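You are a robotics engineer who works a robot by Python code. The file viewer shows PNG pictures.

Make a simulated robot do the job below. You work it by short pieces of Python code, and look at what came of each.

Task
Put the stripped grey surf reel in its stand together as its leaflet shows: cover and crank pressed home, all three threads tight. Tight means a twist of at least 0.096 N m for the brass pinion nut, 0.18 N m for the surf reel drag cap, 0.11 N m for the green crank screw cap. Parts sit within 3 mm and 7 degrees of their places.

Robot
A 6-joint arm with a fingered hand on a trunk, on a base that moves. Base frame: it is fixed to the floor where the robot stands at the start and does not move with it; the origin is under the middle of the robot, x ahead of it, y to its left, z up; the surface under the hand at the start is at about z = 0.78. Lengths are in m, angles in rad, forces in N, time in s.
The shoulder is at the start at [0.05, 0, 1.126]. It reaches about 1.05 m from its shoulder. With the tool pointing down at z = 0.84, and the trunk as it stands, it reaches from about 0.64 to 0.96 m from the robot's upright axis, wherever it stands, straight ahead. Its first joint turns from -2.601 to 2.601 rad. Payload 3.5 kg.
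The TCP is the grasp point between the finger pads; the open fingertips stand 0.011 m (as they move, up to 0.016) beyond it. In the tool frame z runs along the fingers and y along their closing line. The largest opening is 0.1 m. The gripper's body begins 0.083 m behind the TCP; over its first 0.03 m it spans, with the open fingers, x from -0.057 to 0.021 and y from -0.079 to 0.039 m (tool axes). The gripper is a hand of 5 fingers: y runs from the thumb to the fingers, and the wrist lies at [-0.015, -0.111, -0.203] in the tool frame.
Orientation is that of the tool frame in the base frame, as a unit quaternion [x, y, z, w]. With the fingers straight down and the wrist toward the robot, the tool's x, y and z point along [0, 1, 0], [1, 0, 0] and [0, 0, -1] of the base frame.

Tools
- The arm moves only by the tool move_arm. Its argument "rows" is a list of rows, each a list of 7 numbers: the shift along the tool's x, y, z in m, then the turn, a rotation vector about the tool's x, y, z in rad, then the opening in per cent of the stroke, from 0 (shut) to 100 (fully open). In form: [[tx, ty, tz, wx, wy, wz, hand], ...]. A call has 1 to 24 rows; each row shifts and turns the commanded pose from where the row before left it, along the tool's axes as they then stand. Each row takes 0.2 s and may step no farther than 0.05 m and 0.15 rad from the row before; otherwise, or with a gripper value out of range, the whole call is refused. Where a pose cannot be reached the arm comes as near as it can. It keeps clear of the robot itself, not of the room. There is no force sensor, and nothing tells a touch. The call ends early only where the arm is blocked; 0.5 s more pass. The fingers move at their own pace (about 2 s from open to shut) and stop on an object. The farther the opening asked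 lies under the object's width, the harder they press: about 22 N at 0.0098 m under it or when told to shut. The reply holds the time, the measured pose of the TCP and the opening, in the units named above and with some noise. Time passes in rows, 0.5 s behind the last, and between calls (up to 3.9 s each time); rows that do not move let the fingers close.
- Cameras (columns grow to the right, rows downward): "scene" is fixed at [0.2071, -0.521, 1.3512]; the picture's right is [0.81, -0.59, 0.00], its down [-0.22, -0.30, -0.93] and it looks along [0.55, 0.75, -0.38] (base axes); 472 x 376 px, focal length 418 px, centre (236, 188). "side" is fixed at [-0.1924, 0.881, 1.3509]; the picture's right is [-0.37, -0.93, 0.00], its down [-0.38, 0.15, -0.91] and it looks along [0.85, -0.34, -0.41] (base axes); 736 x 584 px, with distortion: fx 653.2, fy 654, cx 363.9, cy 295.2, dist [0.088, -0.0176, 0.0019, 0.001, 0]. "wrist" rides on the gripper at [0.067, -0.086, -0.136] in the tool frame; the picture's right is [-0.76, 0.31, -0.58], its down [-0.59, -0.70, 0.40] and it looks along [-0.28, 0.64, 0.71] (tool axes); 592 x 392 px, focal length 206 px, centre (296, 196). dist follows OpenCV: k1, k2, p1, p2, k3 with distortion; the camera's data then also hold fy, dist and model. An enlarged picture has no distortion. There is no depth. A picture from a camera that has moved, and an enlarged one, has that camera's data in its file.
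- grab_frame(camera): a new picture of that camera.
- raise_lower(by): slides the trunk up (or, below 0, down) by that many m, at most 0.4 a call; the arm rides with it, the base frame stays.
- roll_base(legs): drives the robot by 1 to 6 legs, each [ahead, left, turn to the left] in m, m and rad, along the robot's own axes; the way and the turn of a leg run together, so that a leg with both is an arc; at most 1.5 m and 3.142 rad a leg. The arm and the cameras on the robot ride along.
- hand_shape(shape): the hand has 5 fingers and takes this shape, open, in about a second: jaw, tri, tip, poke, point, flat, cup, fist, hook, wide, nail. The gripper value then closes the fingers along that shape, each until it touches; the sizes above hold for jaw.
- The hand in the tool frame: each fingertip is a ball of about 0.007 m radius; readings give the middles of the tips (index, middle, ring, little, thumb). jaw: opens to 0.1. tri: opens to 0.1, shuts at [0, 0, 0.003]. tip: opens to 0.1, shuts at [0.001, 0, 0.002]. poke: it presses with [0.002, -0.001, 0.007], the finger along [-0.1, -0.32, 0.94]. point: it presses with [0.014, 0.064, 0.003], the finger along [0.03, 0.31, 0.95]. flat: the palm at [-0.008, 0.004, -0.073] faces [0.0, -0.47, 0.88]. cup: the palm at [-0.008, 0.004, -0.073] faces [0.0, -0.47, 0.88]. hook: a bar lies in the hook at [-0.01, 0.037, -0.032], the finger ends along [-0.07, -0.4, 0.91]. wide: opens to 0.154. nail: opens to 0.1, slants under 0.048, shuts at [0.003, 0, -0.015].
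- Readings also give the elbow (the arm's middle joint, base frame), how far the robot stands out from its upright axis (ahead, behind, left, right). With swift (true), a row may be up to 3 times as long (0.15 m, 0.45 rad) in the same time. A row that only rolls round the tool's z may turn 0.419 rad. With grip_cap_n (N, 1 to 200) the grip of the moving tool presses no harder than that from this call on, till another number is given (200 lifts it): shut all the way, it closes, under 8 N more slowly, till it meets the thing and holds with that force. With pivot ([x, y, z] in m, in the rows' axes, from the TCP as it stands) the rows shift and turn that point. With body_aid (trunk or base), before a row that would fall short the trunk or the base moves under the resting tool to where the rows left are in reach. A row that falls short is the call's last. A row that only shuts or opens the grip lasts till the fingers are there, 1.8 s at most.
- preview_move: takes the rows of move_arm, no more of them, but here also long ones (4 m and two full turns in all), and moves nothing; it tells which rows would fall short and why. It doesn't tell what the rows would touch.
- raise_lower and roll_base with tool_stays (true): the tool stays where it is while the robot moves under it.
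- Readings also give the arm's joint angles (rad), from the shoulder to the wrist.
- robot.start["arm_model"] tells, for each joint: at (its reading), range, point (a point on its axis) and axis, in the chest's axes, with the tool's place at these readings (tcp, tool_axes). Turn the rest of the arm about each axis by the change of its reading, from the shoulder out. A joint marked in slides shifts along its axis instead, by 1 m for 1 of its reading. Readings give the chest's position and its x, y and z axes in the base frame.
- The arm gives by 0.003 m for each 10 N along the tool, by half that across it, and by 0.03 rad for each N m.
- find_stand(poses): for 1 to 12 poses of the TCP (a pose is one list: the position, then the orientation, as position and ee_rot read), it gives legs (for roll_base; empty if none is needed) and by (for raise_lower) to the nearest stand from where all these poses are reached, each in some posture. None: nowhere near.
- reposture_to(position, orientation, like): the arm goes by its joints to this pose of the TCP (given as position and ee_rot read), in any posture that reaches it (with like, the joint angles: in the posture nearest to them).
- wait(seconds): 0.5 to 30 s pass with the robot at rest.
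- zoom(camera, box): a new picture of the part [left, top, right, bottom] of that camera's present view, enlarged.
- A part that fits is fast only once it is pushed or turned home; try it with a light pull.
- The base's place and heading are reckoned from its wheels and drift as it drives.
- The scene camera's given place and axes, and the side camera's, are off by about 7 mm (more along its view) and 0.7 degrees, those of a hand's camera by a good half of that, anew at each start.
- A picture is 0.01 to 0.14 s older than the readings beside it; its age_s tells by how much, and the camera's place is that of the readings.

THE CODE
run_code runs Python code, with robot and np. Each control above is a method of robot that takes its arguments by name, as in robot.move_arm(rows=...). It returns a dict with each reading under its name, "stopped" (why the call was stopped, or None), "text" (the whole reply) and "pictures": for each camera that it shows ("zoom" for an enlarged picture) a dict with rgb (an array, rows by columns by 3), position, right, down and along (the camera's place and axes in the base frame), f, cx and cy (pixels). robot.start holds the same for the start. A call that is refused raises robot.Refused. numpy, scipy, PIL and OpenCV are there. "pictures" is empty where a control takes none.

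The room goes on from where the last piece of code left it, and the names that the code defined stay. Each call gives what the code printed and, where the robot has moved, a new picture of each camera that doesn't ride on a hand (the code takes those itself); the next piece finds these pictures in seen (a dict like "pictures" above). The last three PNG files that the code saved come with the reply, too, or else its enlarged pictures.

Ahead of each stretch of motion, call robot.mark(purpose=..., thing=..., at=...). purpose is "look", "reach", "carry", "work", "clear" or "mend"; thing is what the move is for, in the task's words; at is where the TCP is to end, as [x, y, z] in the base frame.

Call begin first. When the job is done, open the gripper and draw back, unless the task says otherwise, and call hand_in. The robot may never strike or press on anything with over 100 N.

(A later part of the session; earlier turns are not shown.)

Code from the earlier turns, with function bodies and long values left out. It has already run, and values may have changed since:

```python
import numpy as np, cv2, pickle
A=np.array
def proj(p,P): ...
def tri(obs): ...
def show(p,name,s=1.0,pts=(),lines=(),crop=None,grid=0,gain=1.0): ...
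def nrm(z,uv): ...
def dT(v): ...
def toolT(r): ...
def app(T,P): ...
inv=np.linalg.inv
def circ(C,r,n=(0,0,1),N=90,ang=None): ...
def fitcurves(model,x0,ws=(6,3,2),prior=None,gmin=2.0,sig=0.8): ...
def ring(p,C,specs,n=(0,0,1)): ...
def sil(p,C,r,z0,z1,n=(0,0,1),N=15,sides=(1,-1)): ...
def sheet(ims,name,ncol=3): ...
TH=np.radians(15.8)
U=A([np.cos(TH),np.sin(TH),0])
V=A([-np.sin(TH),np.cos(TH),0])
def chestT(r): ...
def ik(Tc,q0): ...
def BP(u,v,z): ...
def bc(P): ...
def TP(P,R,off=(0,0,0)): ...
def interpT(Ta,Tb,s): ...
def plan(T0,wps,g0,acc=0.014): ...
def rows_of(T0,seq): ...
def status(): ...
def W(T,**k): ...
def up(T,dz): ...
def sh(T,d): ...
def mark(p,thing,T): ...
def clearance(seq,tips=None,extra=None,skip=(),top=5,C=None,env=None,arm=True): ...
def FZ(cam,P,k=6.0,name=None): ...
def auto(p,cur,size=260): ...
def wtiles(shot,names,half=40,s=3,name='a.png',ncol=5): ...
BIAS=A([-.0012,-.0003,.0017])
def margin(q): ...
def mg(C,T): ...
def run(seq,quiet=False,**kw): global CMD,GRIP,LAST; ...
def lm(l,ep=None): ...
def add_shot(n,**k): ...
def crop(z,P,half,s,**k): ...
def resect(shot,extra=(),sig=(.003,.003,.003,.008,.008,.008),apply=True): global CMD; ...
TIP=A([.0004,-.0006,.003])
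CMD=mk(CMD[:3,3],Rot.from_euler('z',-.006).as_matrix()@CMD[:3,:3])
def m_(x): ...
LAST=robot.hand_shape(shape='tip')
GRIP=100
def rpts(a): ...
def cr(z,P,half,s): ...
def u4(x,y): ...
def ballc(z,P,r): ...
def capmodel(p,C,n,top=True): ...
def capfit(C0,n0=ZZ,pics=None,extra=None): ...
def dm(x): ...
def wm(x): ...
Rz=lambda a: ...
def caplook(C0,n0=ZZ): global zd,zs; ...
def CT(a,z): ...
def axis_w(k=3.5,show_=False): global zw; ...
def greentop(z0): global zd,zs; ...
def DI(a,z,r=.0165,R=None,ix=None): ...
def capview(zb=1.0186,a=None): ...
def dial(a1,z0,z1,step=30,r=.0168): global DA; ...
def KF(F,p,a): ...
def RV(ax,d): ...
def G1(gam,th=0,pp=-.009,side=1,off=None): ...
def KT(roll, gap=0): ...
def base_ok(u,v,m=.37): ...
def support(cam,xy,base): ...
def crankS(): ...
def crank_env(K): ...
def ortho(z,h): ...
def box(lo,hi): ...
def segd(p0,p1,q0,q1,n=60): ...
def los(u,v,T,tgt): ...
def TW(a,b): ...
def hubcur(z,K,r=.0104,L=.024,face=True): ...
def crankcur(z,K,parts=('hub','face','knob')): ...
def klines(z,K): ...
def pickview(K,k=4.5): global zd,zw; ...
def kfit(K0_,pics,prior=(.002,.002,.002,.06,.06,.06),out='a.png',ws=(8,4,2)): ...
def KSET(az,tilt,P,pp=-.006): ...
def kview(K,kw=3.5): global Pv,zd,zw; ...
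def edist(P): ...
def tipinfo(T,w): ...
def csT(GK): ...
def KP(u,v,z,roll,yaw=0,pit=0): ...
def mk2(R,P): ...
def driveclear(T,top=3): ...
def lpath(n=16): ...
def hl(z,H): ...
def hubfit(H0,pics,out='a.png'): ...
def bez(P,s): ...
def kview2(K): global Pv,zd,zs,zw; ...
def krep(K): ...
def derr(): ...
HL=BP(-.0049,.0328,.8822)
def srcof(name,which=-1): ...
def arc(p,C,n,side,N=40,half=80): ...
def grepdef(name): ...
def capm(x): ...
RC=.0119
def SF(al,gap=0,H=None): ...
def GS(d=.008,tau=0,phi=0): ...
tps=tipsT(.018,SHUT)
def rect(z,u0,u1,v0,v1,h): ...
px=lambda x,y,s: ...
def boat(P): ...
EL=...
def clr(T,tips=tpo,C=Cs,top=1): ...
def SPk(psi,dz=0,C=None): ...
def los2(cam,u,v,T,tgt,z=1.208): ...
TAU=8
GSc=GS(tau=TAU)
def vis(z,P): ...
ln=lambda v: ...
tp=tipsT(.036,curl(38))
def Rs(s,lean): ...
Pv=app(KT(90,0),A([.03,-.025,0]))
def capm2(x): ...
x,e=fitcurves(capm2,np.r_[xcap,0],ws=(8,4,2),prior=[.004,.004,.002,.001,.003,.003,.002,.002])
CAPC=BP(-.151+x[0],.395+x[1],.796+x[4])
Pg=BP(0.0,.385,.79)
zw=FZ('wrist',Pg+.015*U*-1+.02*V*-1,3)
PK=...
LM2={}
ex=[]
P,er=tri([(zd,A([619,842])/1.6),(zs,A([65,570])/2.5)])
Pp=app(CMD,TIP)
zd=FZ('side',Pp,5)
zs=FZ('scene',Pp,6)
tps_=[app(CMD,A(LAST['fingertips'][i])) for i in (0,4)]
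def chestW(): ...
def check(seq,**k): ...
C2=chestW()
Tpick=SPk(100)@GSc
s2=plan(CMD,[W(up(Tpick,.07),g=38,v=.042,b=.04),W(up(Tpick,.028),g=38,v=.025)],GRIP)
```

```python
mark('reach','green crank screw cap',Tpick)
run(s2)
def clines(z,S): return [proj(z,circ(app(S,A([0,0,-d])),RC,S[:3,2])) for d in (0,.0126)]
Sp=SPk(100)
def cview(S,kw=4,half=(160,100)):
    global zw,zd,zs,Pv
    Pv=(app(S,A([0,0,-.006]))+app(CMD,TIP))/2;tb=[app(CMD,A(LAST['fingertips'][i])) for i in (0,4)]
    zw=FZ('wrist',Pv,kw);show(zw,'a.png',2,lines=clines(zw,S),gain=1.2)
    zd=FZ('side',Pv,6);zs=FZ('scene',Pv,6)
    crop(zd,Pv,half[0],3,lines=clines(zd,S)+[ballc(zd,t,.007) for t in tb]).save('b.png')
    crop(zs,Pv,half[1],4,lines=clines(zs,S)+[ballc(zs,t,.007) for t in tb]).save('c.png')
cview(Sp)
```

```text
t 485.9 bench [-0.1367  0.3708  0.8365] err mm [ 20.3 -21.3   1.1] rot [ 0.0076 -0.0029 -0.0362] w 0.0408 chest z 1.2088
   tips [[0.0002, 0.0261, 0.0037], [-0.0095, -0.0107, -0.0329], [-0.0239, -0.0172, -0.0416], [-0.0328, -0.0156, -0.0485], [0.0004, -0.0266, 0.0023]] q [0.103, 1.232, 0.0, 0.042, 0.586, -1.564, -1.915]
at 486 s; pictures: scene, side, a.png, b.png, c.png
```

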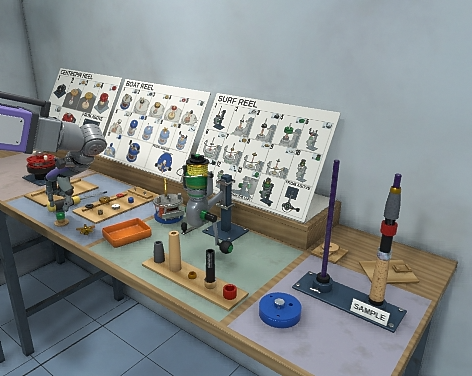

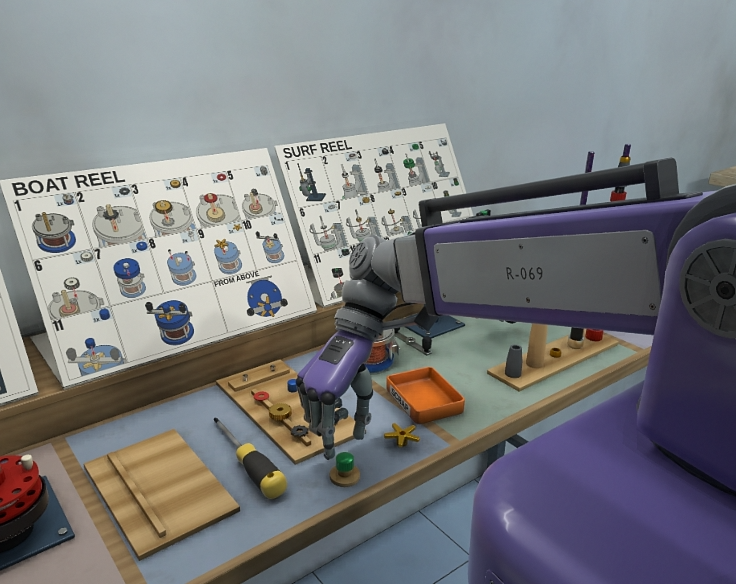

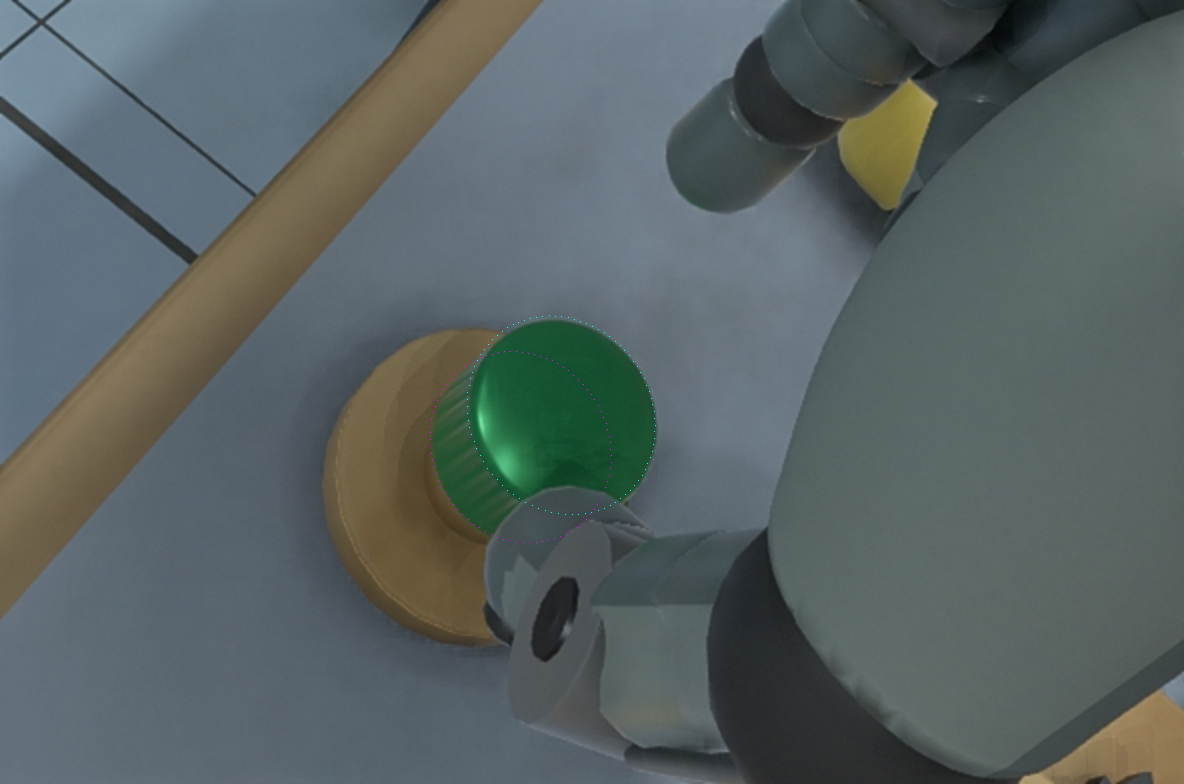

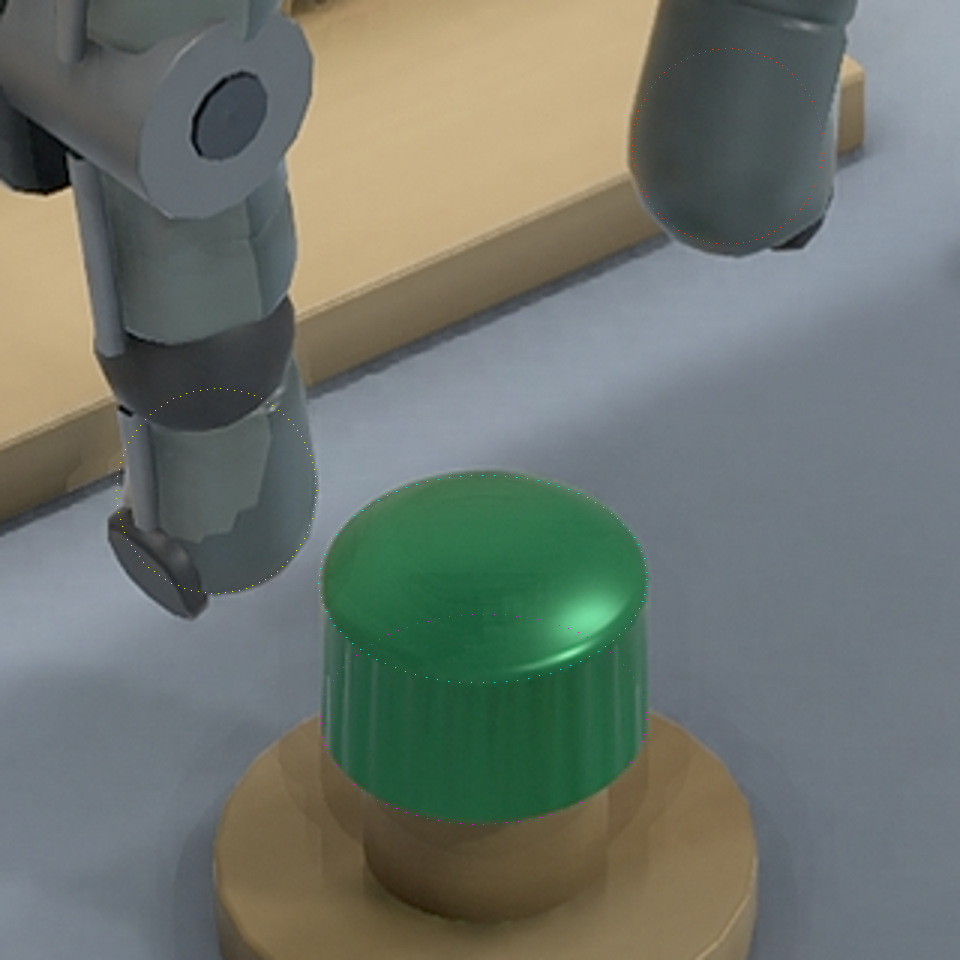

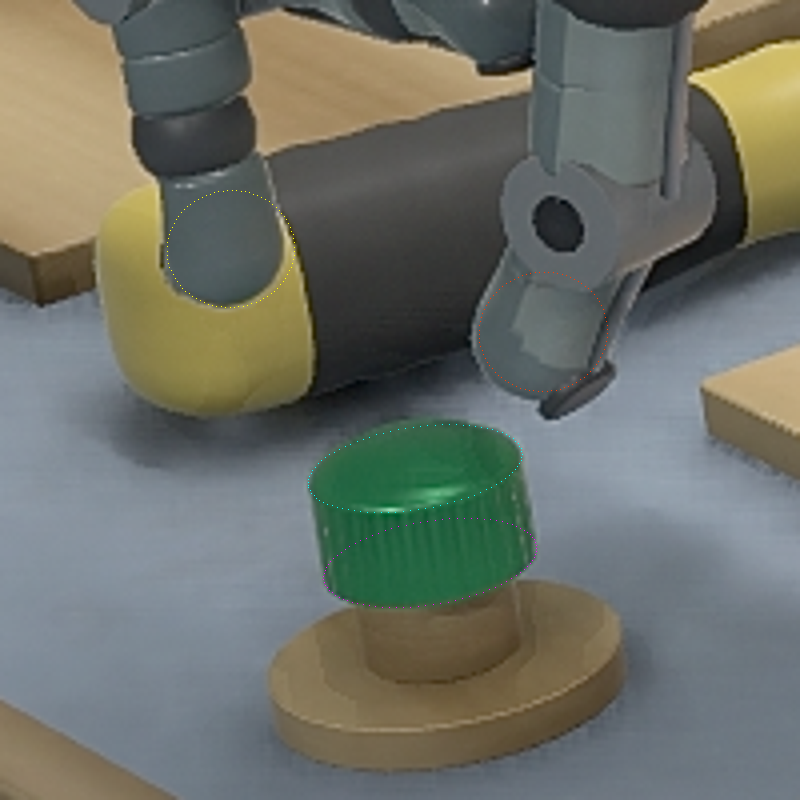

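```python
GSc=GS(d=.0073,tau=TAU);Tpick=Sp@GSc
sq=plan(CMD,[W(Tpick,g=33,v=.012)],GRIP,acc=.008)
run(sq+[(Tpick,33)]+[(Tpick,0)]*4,grip_cap_n=14)
cview(Sp)
```

```text
t 489.2 bench [-0.1355  0.3692  0.8077] err mm [ 21.9 -22.5   1. ] rot [ 0.0061 -0.0052 -0.036 ] w 0.0226 chest z 1.2088
   tips [[0.0006, 0.0161, 0.003], [-0.0077, -0.0159, -0.0461], [-0.0224, -0.02, -0.0533], [-0.0321, -0.0183, -0.062], [0.0021, -0.0168, 0.0018]] q [0.103, 1.182, 0.0, 0.052, 0.586, -1.52, -1.943]
at 489 s; pictures: scene, side, a.png, b.png, c.png
```

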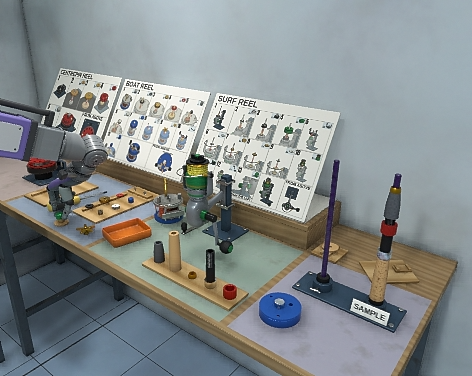

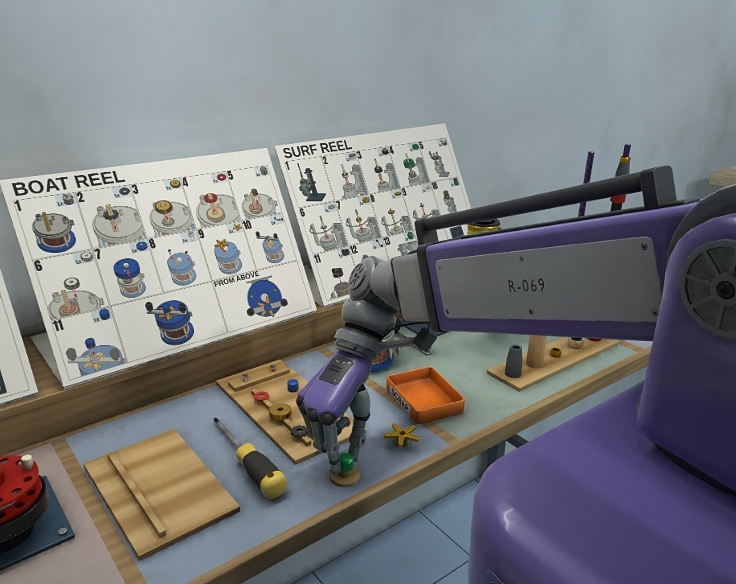

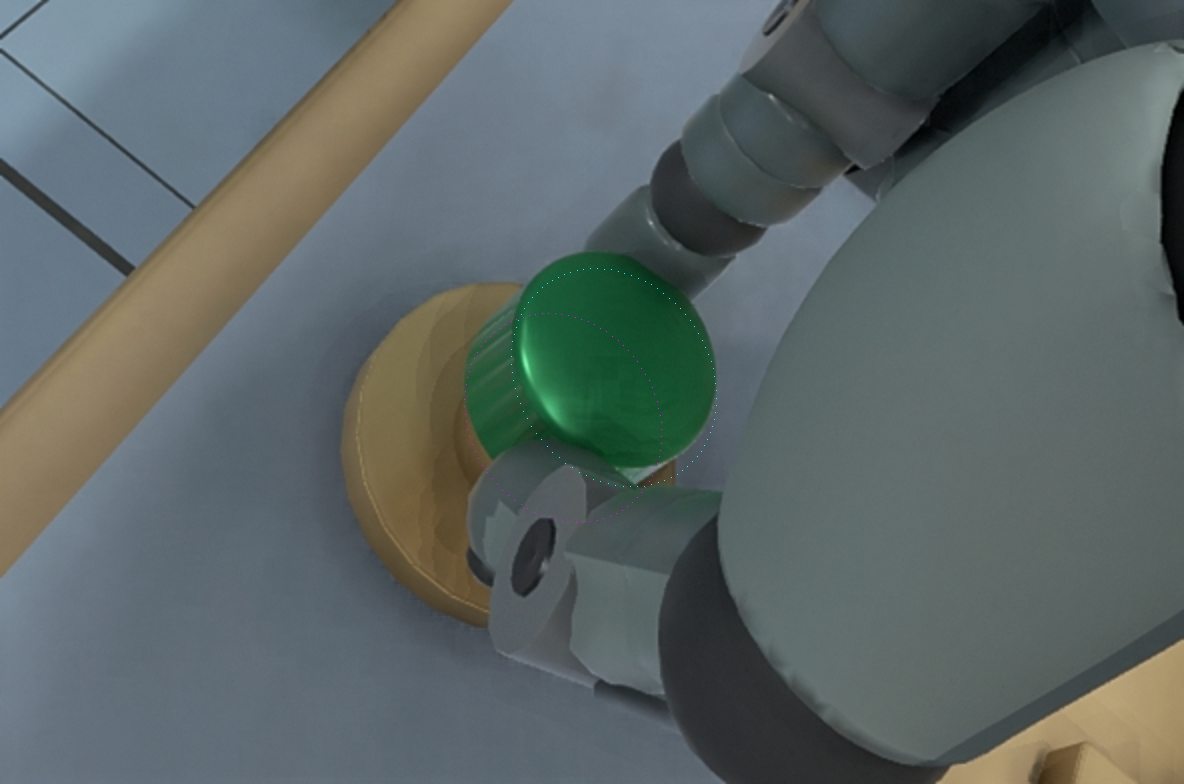

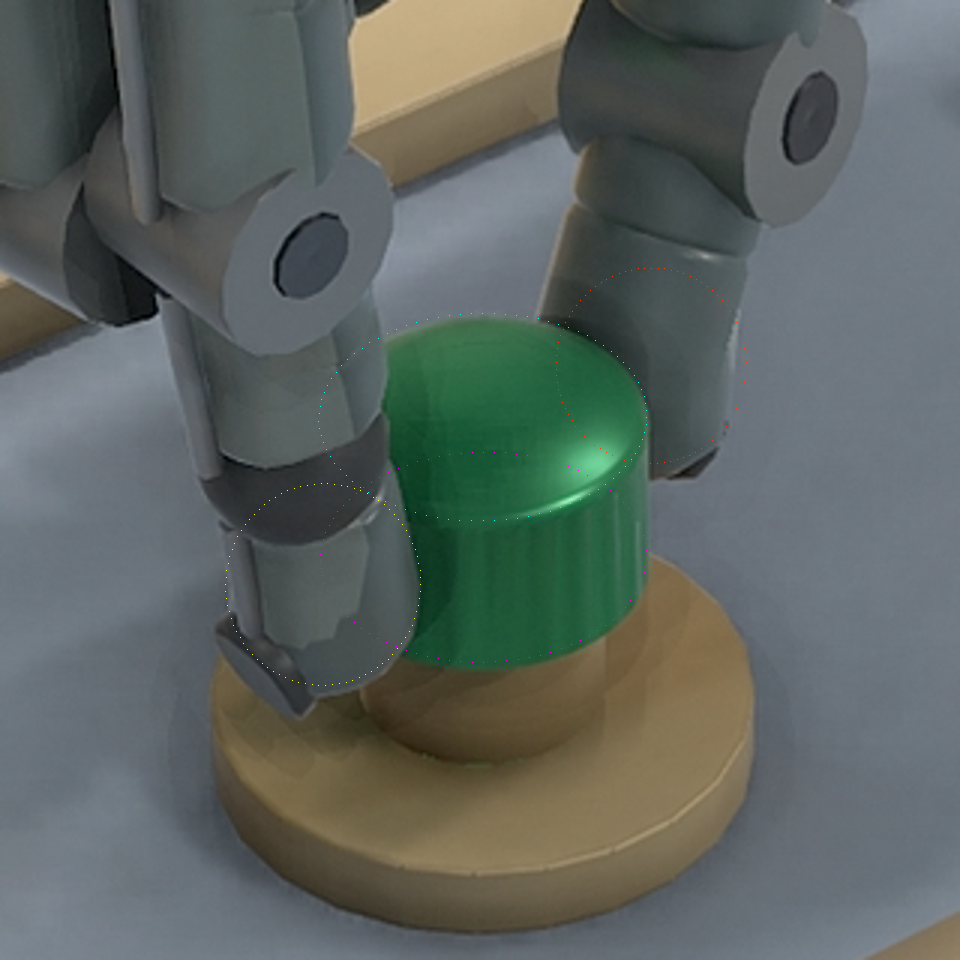

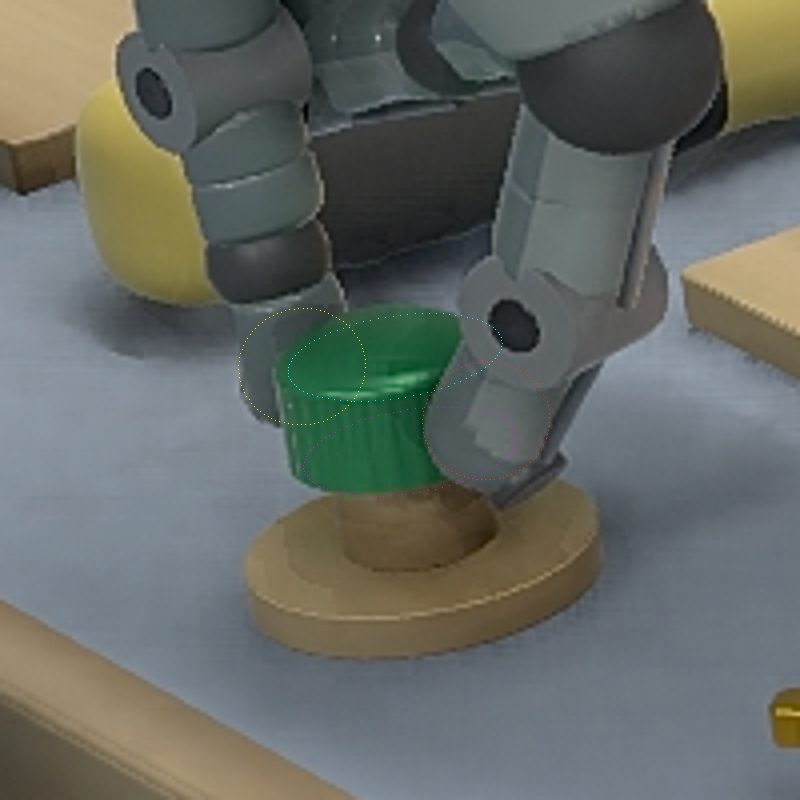

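```python
mark('carry','green crank screw cap',SF(5,.003)@GSc)
run([(up(Tpick,h),0) for h in (.002,.006,.012,.019,.026,.031,.034)])
Sh=CMD@inv(GSc);cview(Sh,half=(160,100))
```

```text
t 491.2 bench [-0.1362  0.3692  0.8402] err mm [ 21.2 -22.7  -0.5] rot [ 0.0076 -0.0029 -0.0362] w 0.0226 chest z 1.2088
   tips [[0.0006, 0.0161, 0.003], [-0.0079, -0.0161, -0.0479], [-0.0231, -0.0197, -0.0541], [-0.0321, -0.0183, -0.062], [0.0021, -0.0168, 0.0018]] q [0.103, 1.243, 0.0, 0.04, 0.585, -1.573, -1.909]
at 491 s; pictures: scene, side, a.png, b.png, c.png
```

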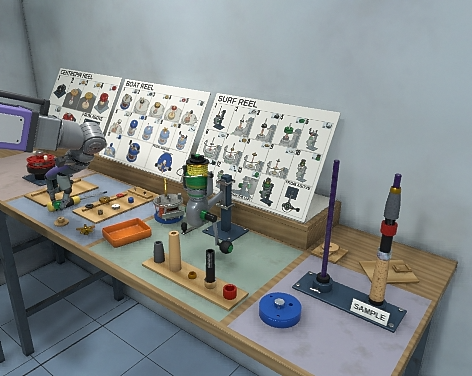

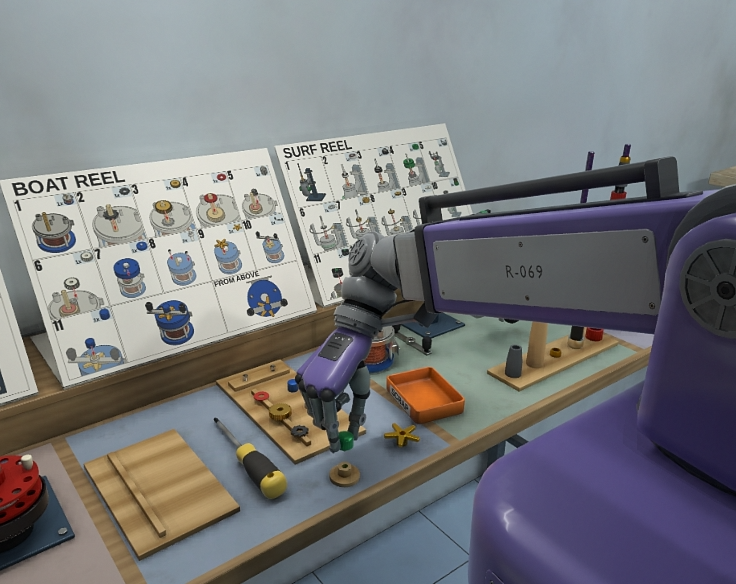

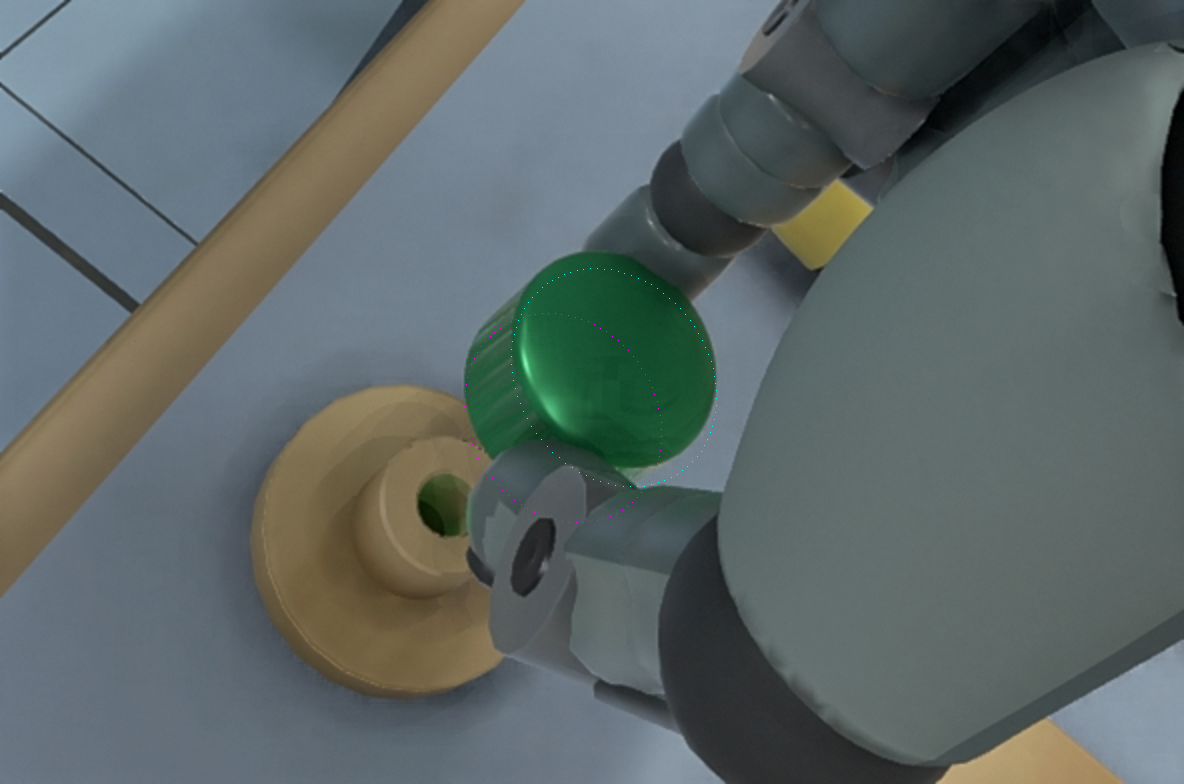

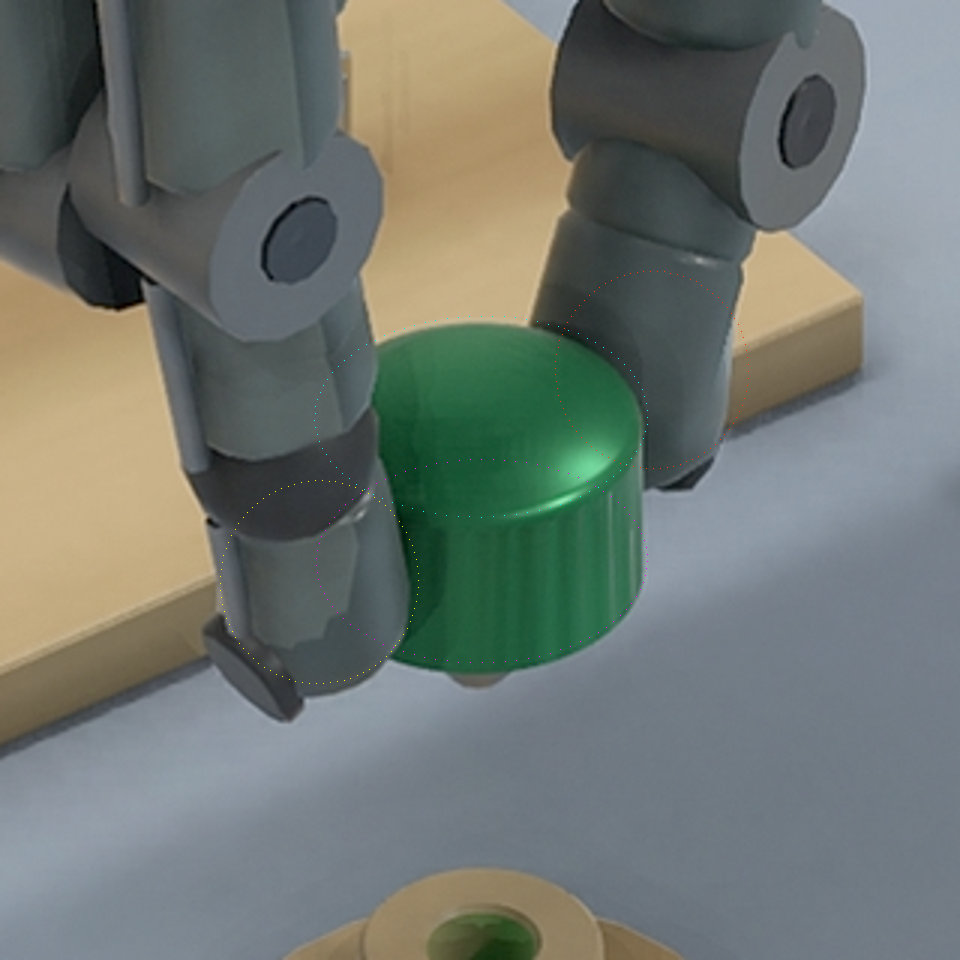

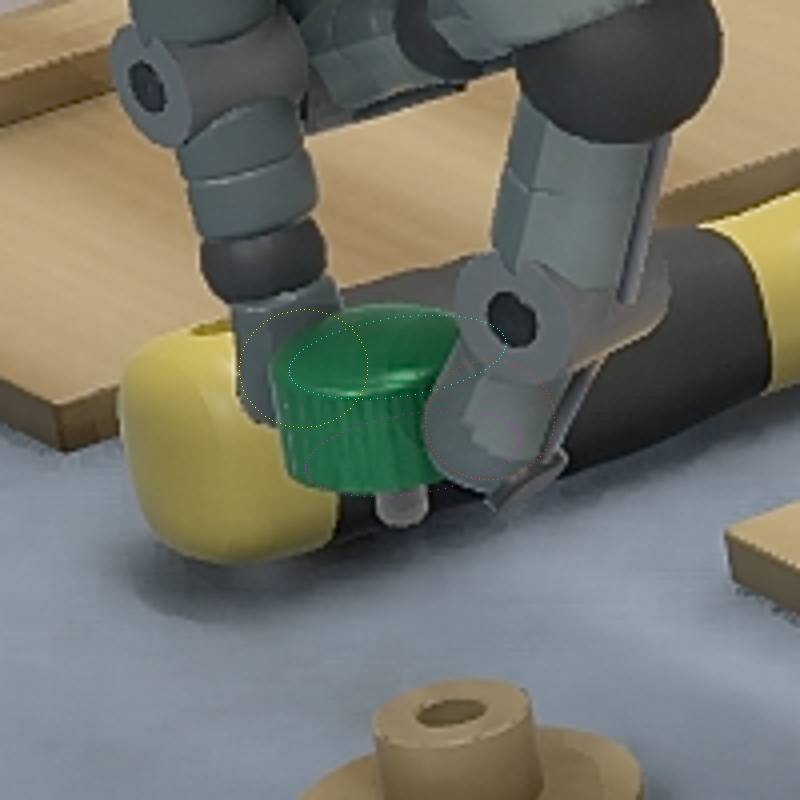

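```python
SL=.009;SR=.0028;CH=.0124
def sfit(S0_,pics,prior=(.002,.002,.002,.08,.08),out='c.png',ws=(10,5,2),free=False):
    def m(x):
        S=S0_@dT(np.r_[x[:5],0]);C=S[:3,3];n=S[:3,2];o=[];L=SL+(x[5] if free else 0);h=CH+(x[6] if free else 0)
        for z,parts in pics:
            for p in parts:
                if p[0]=='bot': o+=ring(z,C,[(RC-.0001,0,[p[1]])],n)
                if p[0]=='top': o+=ring(z,C,[(RC-.0001,-h,[p[1]])],n)
                if p[0]=='sil': o+=sil(z,C,RC-.0001,-.011,-.001,n,sides=p[1])
                if p[0]=='stud': o+=sil(z,C,SR,p[1],.008,n)
                if p[0]=='end': o+=ring(z,C,[(SR-.0004,L,[p[1]])],n)
        return o
    x,e=fitcurves(m,np.zeros(7 if free else 5),ws=ws,prior=list(prior)+([.002,.001] if free else []));cur=m(x)
    if out: sheet([auto(z,[c for c in cur if c[0] is z],600) for z,_ in pics],out,3)
    print('fit',(x[:3]*1000).round(2),np.degrees(x[3:5]).round(2),(x[5:]*1000).round(2),e)
    return S0_@dT(np.r_[x[:5],0])
Sg=Sh@dT(A([0.0003,.0015,0,0,0,0]))
S1=sfit(Sg,[(zw,[('bot',(-35,80)),('top',(100,250)),('sil',(1,-1))]),(zd,[('bot',(-85,30)),('top',(230,265)),('sil',(1,-1)),('end',(-40,40))]),(zs,[('bot',(-10,85)),('sil',(1,-1)),('stud',.005),('end',(-60,60))])],free=True)
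```

```text
fit [ 0.92  0.16 -0.38] [0.03 0.99] [-0.77  0.54] 0.2059126726184449
at 491 s; pictures: c.png
```

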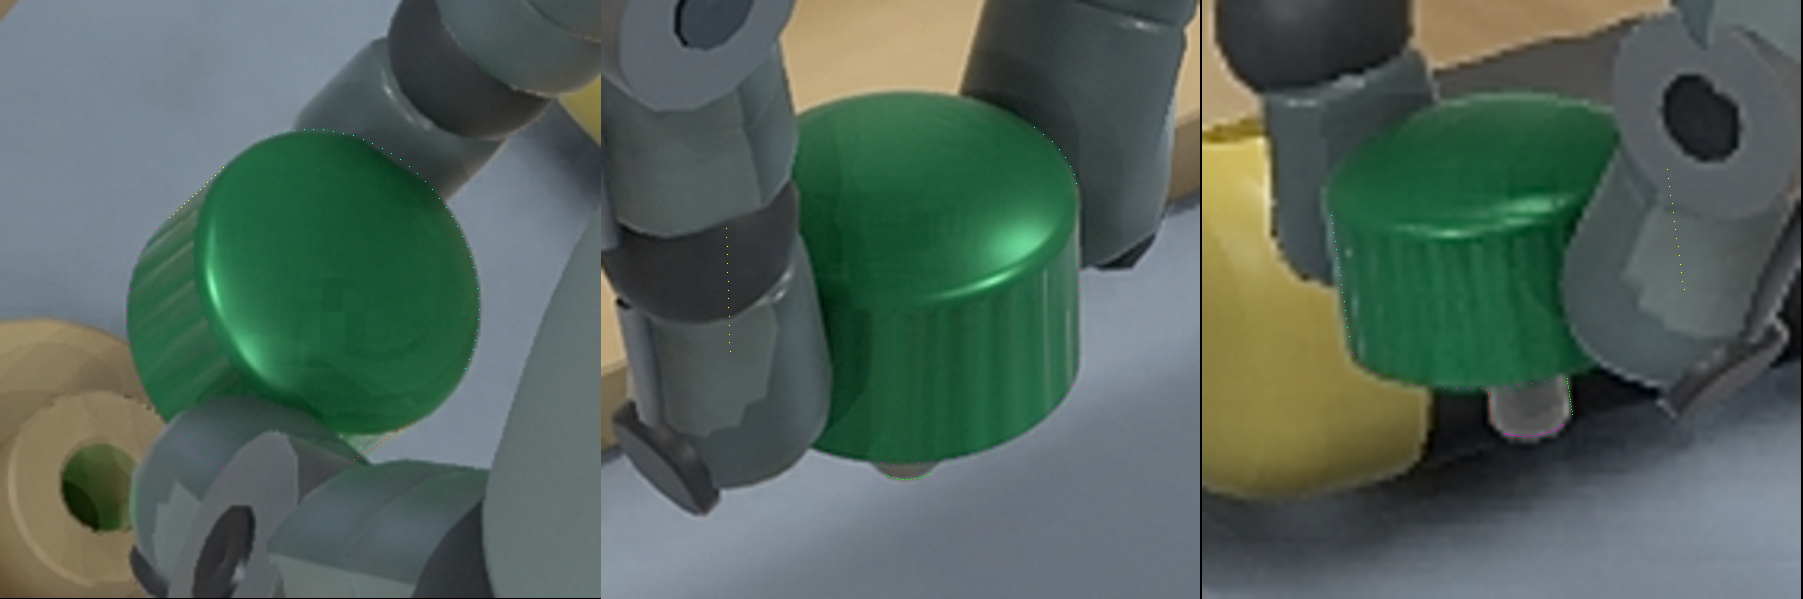

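```python
SL=.0082;CH=.0129;GSc=inv(S1)@CMD;print(np.round(GSc,4))
SS=A([[*app(inv(GSc),A([0,0,z])),r] for z,r in ((.006,.003),(.002,.003),(-.006,.0135))])
C2=chestW();AL0=4
Tpre=SF(AL0,.021)@GSc;T0=CMD.copy();pa=bc(app(T0,TIP));pb=bc(app(Tpre,TIP));print(pa,pb)
def cpath(ctrl,n=18,lean=0,pw=1.0):
    o=[]
    for i in range(1,n+1):
        t=i/n;s=(1-np.cos(np.pi*t))/2;a=np.clip(s/.95,0,1)**pw
        R=RV(V,-lean*np.sin(np.pi*a))@interpT(T0,Tpre,a)[:3,:3];o.append((TP(BP(*bez(ctrl,s)),R,TIP),0))
    return o
ctrl=[pa,[-.09,.33,.90],[-.01,.17,.93],[pb[0],.11,pb[2]],pb]
for lean in (0,10,20):
    sq=cpath(ctrl,18,lean);rows=A(rows_of(CMD,sq))
    print(lean,[round(float(mg(C2,T)),2) for T,g in sq],np.linalg.norm(rows[:,:3],axis=1).max(),np.linalg.norm(rows[:,3:6],axis=1).max());check(sq,tips=tps,extra=SS,top=6)
```

```text
[[ 0.9925  0.      0.122  -0.0019]
 [-0.0001  1.      0.0006 -0.0011]
 [-0.122  -0.0006  0.9925 -0.0099]
 [ 0.      0.      0.      1.    ]]
[-0.1511  0.3961  0.8378] [-0.0037  0.0607  0.8838]
0 [0.23, 0.21, 0.18, 0.14, 0.11, 0.09, 0.08, 0.08, 0.1, 0.11, 0.12, 0.12, 0.12, 0.12, 0.12, 0.13, 0.13, 0.13] 0.039525757571878185 0.14357126244475532
18 rows; margin 0.08 dq max [0.01 0.04 0.   0.02 0.14 0.04 0.06] end q [ 0.13  1.24  0.    0.19 -0.95 -1.4  -1.36]
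  clear [('palm', 'boat', -0.8, 14), ('little', 'boat', 3.2, 15), ('ring', 'boat', 5.8, 14), ('held', 'hubs', 12.0, 17), ('middle', 'boat', 16.0, 14), ('wrist', 'boat', 18.1, 16)]
10 [0.22, 0.22, 0.21, 0.21, 0.22, 0.23, 0.24, 0.25, 0.26, 0.24, 0.22, 0.19, 0.17, 0.15, 0.13, 0.13, 0.13, 0.13] 0.039534158281723616 0.14378826830412558
18 rows; margin 0.13 dq max [0.01 0.04 0.   0.02 0.14 0.03 0.06] end q [ 0.13  1.24  0.    0.19 -0.95 -1.4  -1.36]
  clear [('palm', 'boat', -0.8, 14), ('little', 'boat', 3.2, 15), ('ring', 'boat', 6.0, 14), ('held', 'hubs', 12.0, 17), ('middle', 'boat', 15.8, 14), ('wrist', 'boat', 18.1, 16)]
20 [0.22, 0.2, 0.17, 0.14, 0.11, 0.11, 0.12, 0.17, 0.26, 0.37, 0.33, 0.28, 0.22, 0.17, 0.13, 0.13, 0.13, 0.13] 0.03954126878643624 0.1448996314629542
18 rows; margin 0.11 dq max [0.01 0.03 0.   0.03 0.15 0.07 0.09] end q [ 0.13  1.24  0.    0.19 -0.95 -1.4  -1.36]
  clear [('palm', 'boat', -0.8, 14), ('little', 'boat', 3.2, 15), ('ring', 'boat', 6.2, 14), ('held', 'hubs', 12.0, 17), ('middle', 'boat', 15.7, 14), ('wrist', 'boat', 18.1, 16)]
at 491 s; pictures: none, as the robot has not moved
```

```python
for al in (4,0,-5):
    print(al,[(g,clearance([(SF(al,g)@GSc,0)],tips=tps,C=C2,env=EL,top=1)[0][:3]) for g in (.021,.016,.012,.004,0)])
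AL0=2;Tpre=SF(AL0,.017)@GSc;pb=bc(app(Tpre,TIP))
ctrl=[pa,[-.12,.30,.90],[-.07,.12,.935],[-.02,.066,.90],pb]
sq=cpath(ctrl,19,10);rows=A(rows_of(CMD,sq))
print([round(float(mg(C2,T)),2) for T,g in sq],np.linalg.norm(rows[:,:3],axis=1).max(),np.linalg.norm(rows[:,3:6],axis=1).max());check(sq,tips=tps,extra=SS,top=9)
```

```text
4 [(0.021, ('palm', 'boat', 2.2)), (0.016, ('palm', 'boat', 4.1)), (0.012, ('palm', 'boat', 6.3)), (0.004, ('thumb', 'body', 10.6)), (0, ('thumb', 'body', 6.6))]
0 [(0.021, ('palm', 'boat', 5.8)), (0.016, ('palm', 'boat', 7.3)), (0.012, ('palm', 'boat', 9.1)), (0.004, ('thumb', 'body', 10.7)), (0, ('thumb', 'body', 6.7))]
-5 [(0.021, ('palm', 'boat', 9.9)), (0.016, ('palm', 'boat', 11.6)), (0.012, ('palm', 'boat', 13.1)), (0.004, ('thumb', 'body', 10.9)), (0, ('thumb', 'body', 6.9))]
[0.22, 0.2, 0.18, 0.15, 0.14, 0.13, 0.14, 0.18, 0.24, 0.32, 0.31, 0.27, 0.23, 0.21, 0.18, 0.16, 0.16, 0.16, 0.16] 0.040389386838382814 0.13651228466479498
19 rows; margin 0.13 dq max [0.02 0.03 0.   0.02 0.14 0.04 0.07] end q [ 0.14  1.24  0.    0.19 -0.95 -1.38 -1.34]
  clear [('palm', 'boat', 5.2, 18), ('held', 'hubs', 8.0, 18), ('little', 'boat', 9.9, 18), ('ring', 'boat', 14.8, 18), ('held', 'body', 15.1, 18), ('index', 'hubs', 17.1, 18), ('thumb', 'hubs', 17.4, 18), ('wrist', 'boat', 21.0, 18), ('thumb', 'body', 23.6, 18)]
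at 491 s; pictures: none, as the robot has not moved
```

```python
AL0=-6;Tpre=SF(AL0,.017)@GSc;pb=bc(app(Tpre,TIP))
ctrl=[pa,[-.12,.30,.90],[-.07,.12,.94],[-.018,.062,.905],pb]
sq=cpath(ctrl,20,10);rows=A(rows_of(CMD,sq))
print([round(float(mg(C2,T)),2) for T,g in sq],np.linalg.norm(rows[:,:3],axis=1).max(),np.linalg.norm(rows[:,3:6],axis=1).max());check(sq,tips=tps,extra=SS,top=7)
cl=clearance(sq,tips=tps,extra=SS,C=C2,top=3)
if cl[0][2]>6:
    run(sq)
    def hll(z): return [proj(z,circ(HL,r,V)) for r in (.012,.0032)]
    def sview(S,kw=4):
        global zw,zd,zs,Pv
        Pv=(app(S,A([0,0,-.006]))+HL)/2;st=lambda z:[proj(z,circ(app(S,A([0,0,SL])),SR,S[:3,2]))]
        zw=FZ('wrist',Pv,kw);show(zw,'a.png',2,lines=clines(zw,S)+hll(zw),gain=1.3)
        zs=FZ('scene',Pv,6);crop(zs,Pv,90,5,lines=clines(zs,S)+hll(zs)+st(zs)).save('b.png')
        zd=FZ('side',Pv,6);crop(zd,Pv,150,3,lines=clines(zd,S)+hll(zd)+st(zd)).save('c.png')
    Sh=CMD@inv(GSc);sview(Sh)
```

```text
[0.22, 0.2, 0.17, 0.14, 0.11, 0.1, 0.09, 0.11, 0.15, 0.22, 0.3, 0.35, 0.32, 0.31, 0.28, 0.26, 0.23, 0.23, 0.23, 0.24] 0.03848411400809836 0.1311568688660449
20 rows; margin 0.09 dq max [0.02 0.03 0.   0.02 0.14 0.05 0.08] end q [ 0.14  1.24  0.    0.17 -0.96 -1.29 -1.23]
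  clear [('held', 'hubs', 8.0, 19), ('palm', 'boat', 12.3, 19), ('held', 'body', 15.1, 19), ('little', 'boat', 15.3, 19), ('ring', 'boat', 15.9, 19), ('index', 'hubs', 17.1, 19), ('thumb', 'hubs', 17.4, 19)]
t 495.5 bench [0.0001 0.0278 0.885 ] err mm [ 11.9 -29.8   1.5] rot [ 0.0029 -0.0002 -0.0316] w 0.0228 chest z 1.2088
   tips [[0.0006, 0.0161, 0.003], [-0.0079, -0.0161, -0.0479], [-0.0231, -0.0197, -0.0541], [-0.0321, -0.0183, -0.062], [0.0021, -0.0168, 0.0018]] q [0.14, 1.243, 0.0, 0.164, -0.958, -1.292, -1.232]
at 495 s; pictures: scene, side, a.png, b.png, c.png
```

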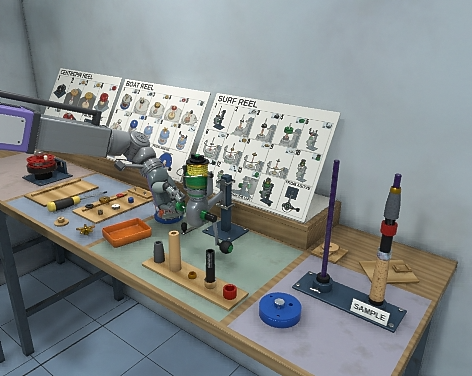

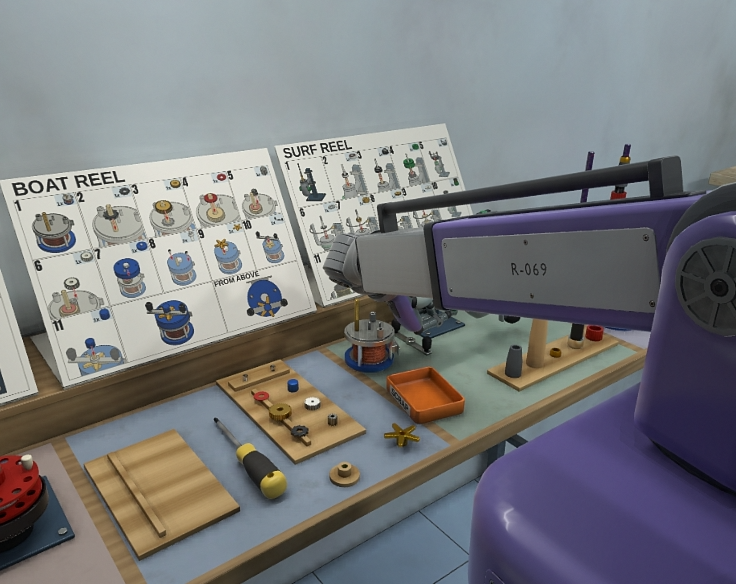

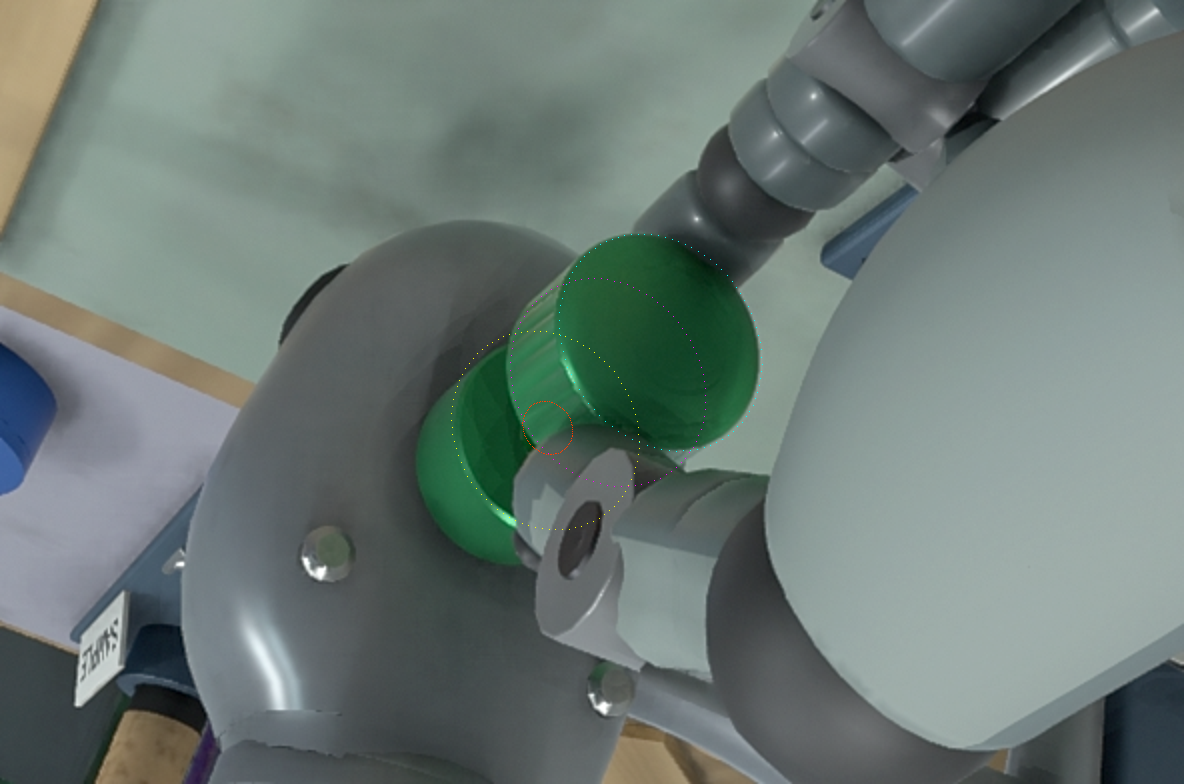

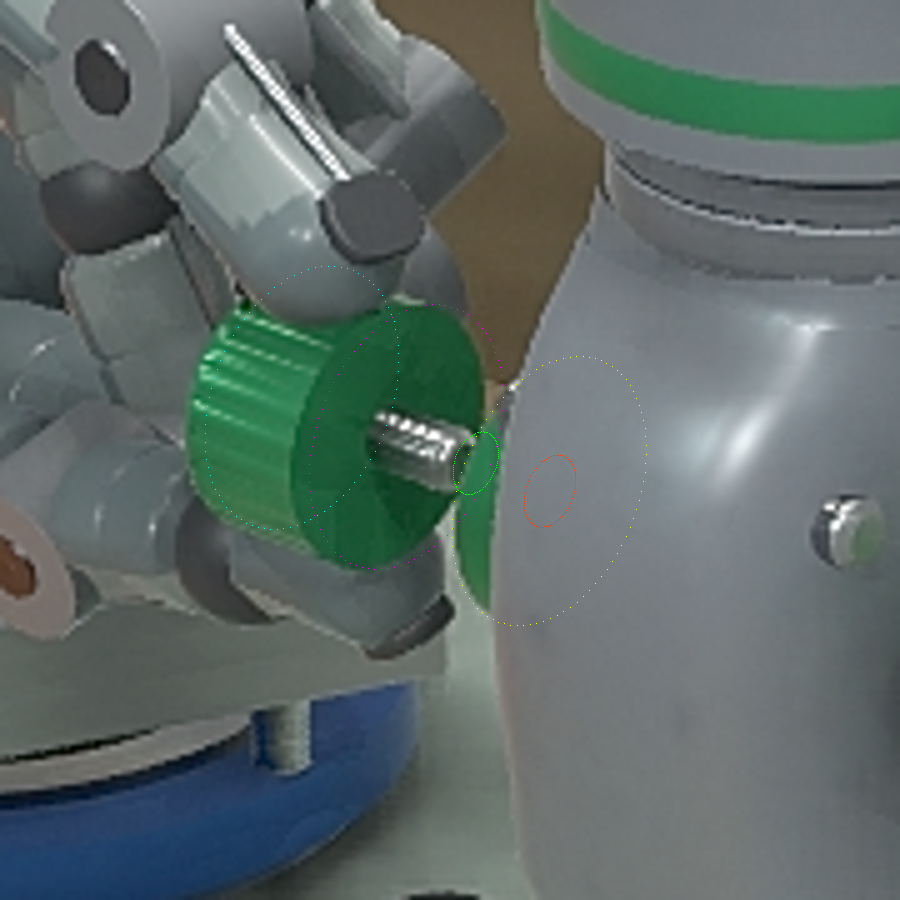

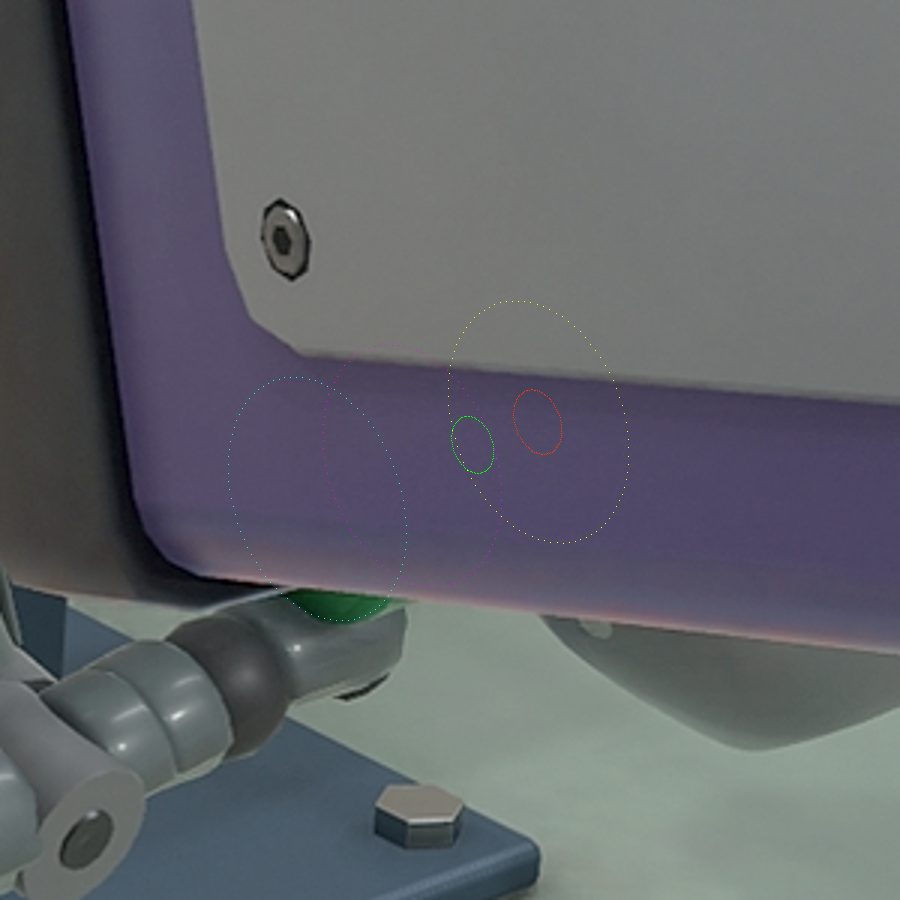

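```python
add_shot('c2');wtiles('c2',['sbolt','boltFR','bolt1','bolt2','cork','cone','blue','purple','sample'],half=60,s=2,name='a.png')
def handfit(GS_,S_,prior=(.003,.003,.003,.004,.004,.004),hubarc=(-60,70),out='c.png',stud=True,ws=(8,4,2)):
    def m(x):
        T=CMD@dT(A(x));B=CMD@inv(T);S=T@inv(GS_);o=[]
        Hn=B[:3,:3]@V;H=app(B,HL)
        o+=ring(zw,H,[(.0116,0,[hubarc])],Hn)
        C=S[:3,3];n=S[:3,2]
        o+=ring(zs,C,[(RC-.0001,0,[(-80,60)]),(RC-.0001,0,[(100,250)])],n)+sil(zs,C,RC-.0001,-.011,-.001,n)
        if stud: o+=sil(zs,C,SR,.002,.007,n)
        return o
    x,e=fitcurves(m,np.zeros(6),ws=ws,prior=list(prior));cur=m(x)
    if out: sheet([auto(z,[c for c in cur if c[0] is z],700) for z in (zw,zs)],out,2)
    T=CMD@dT(x);d=T[:3,3]-CMD[:3,3];print('hand offset u,v,z',np.round([d@U*1e3,d@V*1e3,d[2]*1e3],2),x[3:].round(4),e);return T
zw=FZ('wrist',HL+.005*V,6)
Tfit=handfit(GSc,Sh)
```

```text
purple out
sample out
hand offset u,v,z [-1.16  1.32 -0.02] [0.0085 0.0002 0.0002] 0.19852082846475344
at 495 s; pictures: a.png, c.png
```

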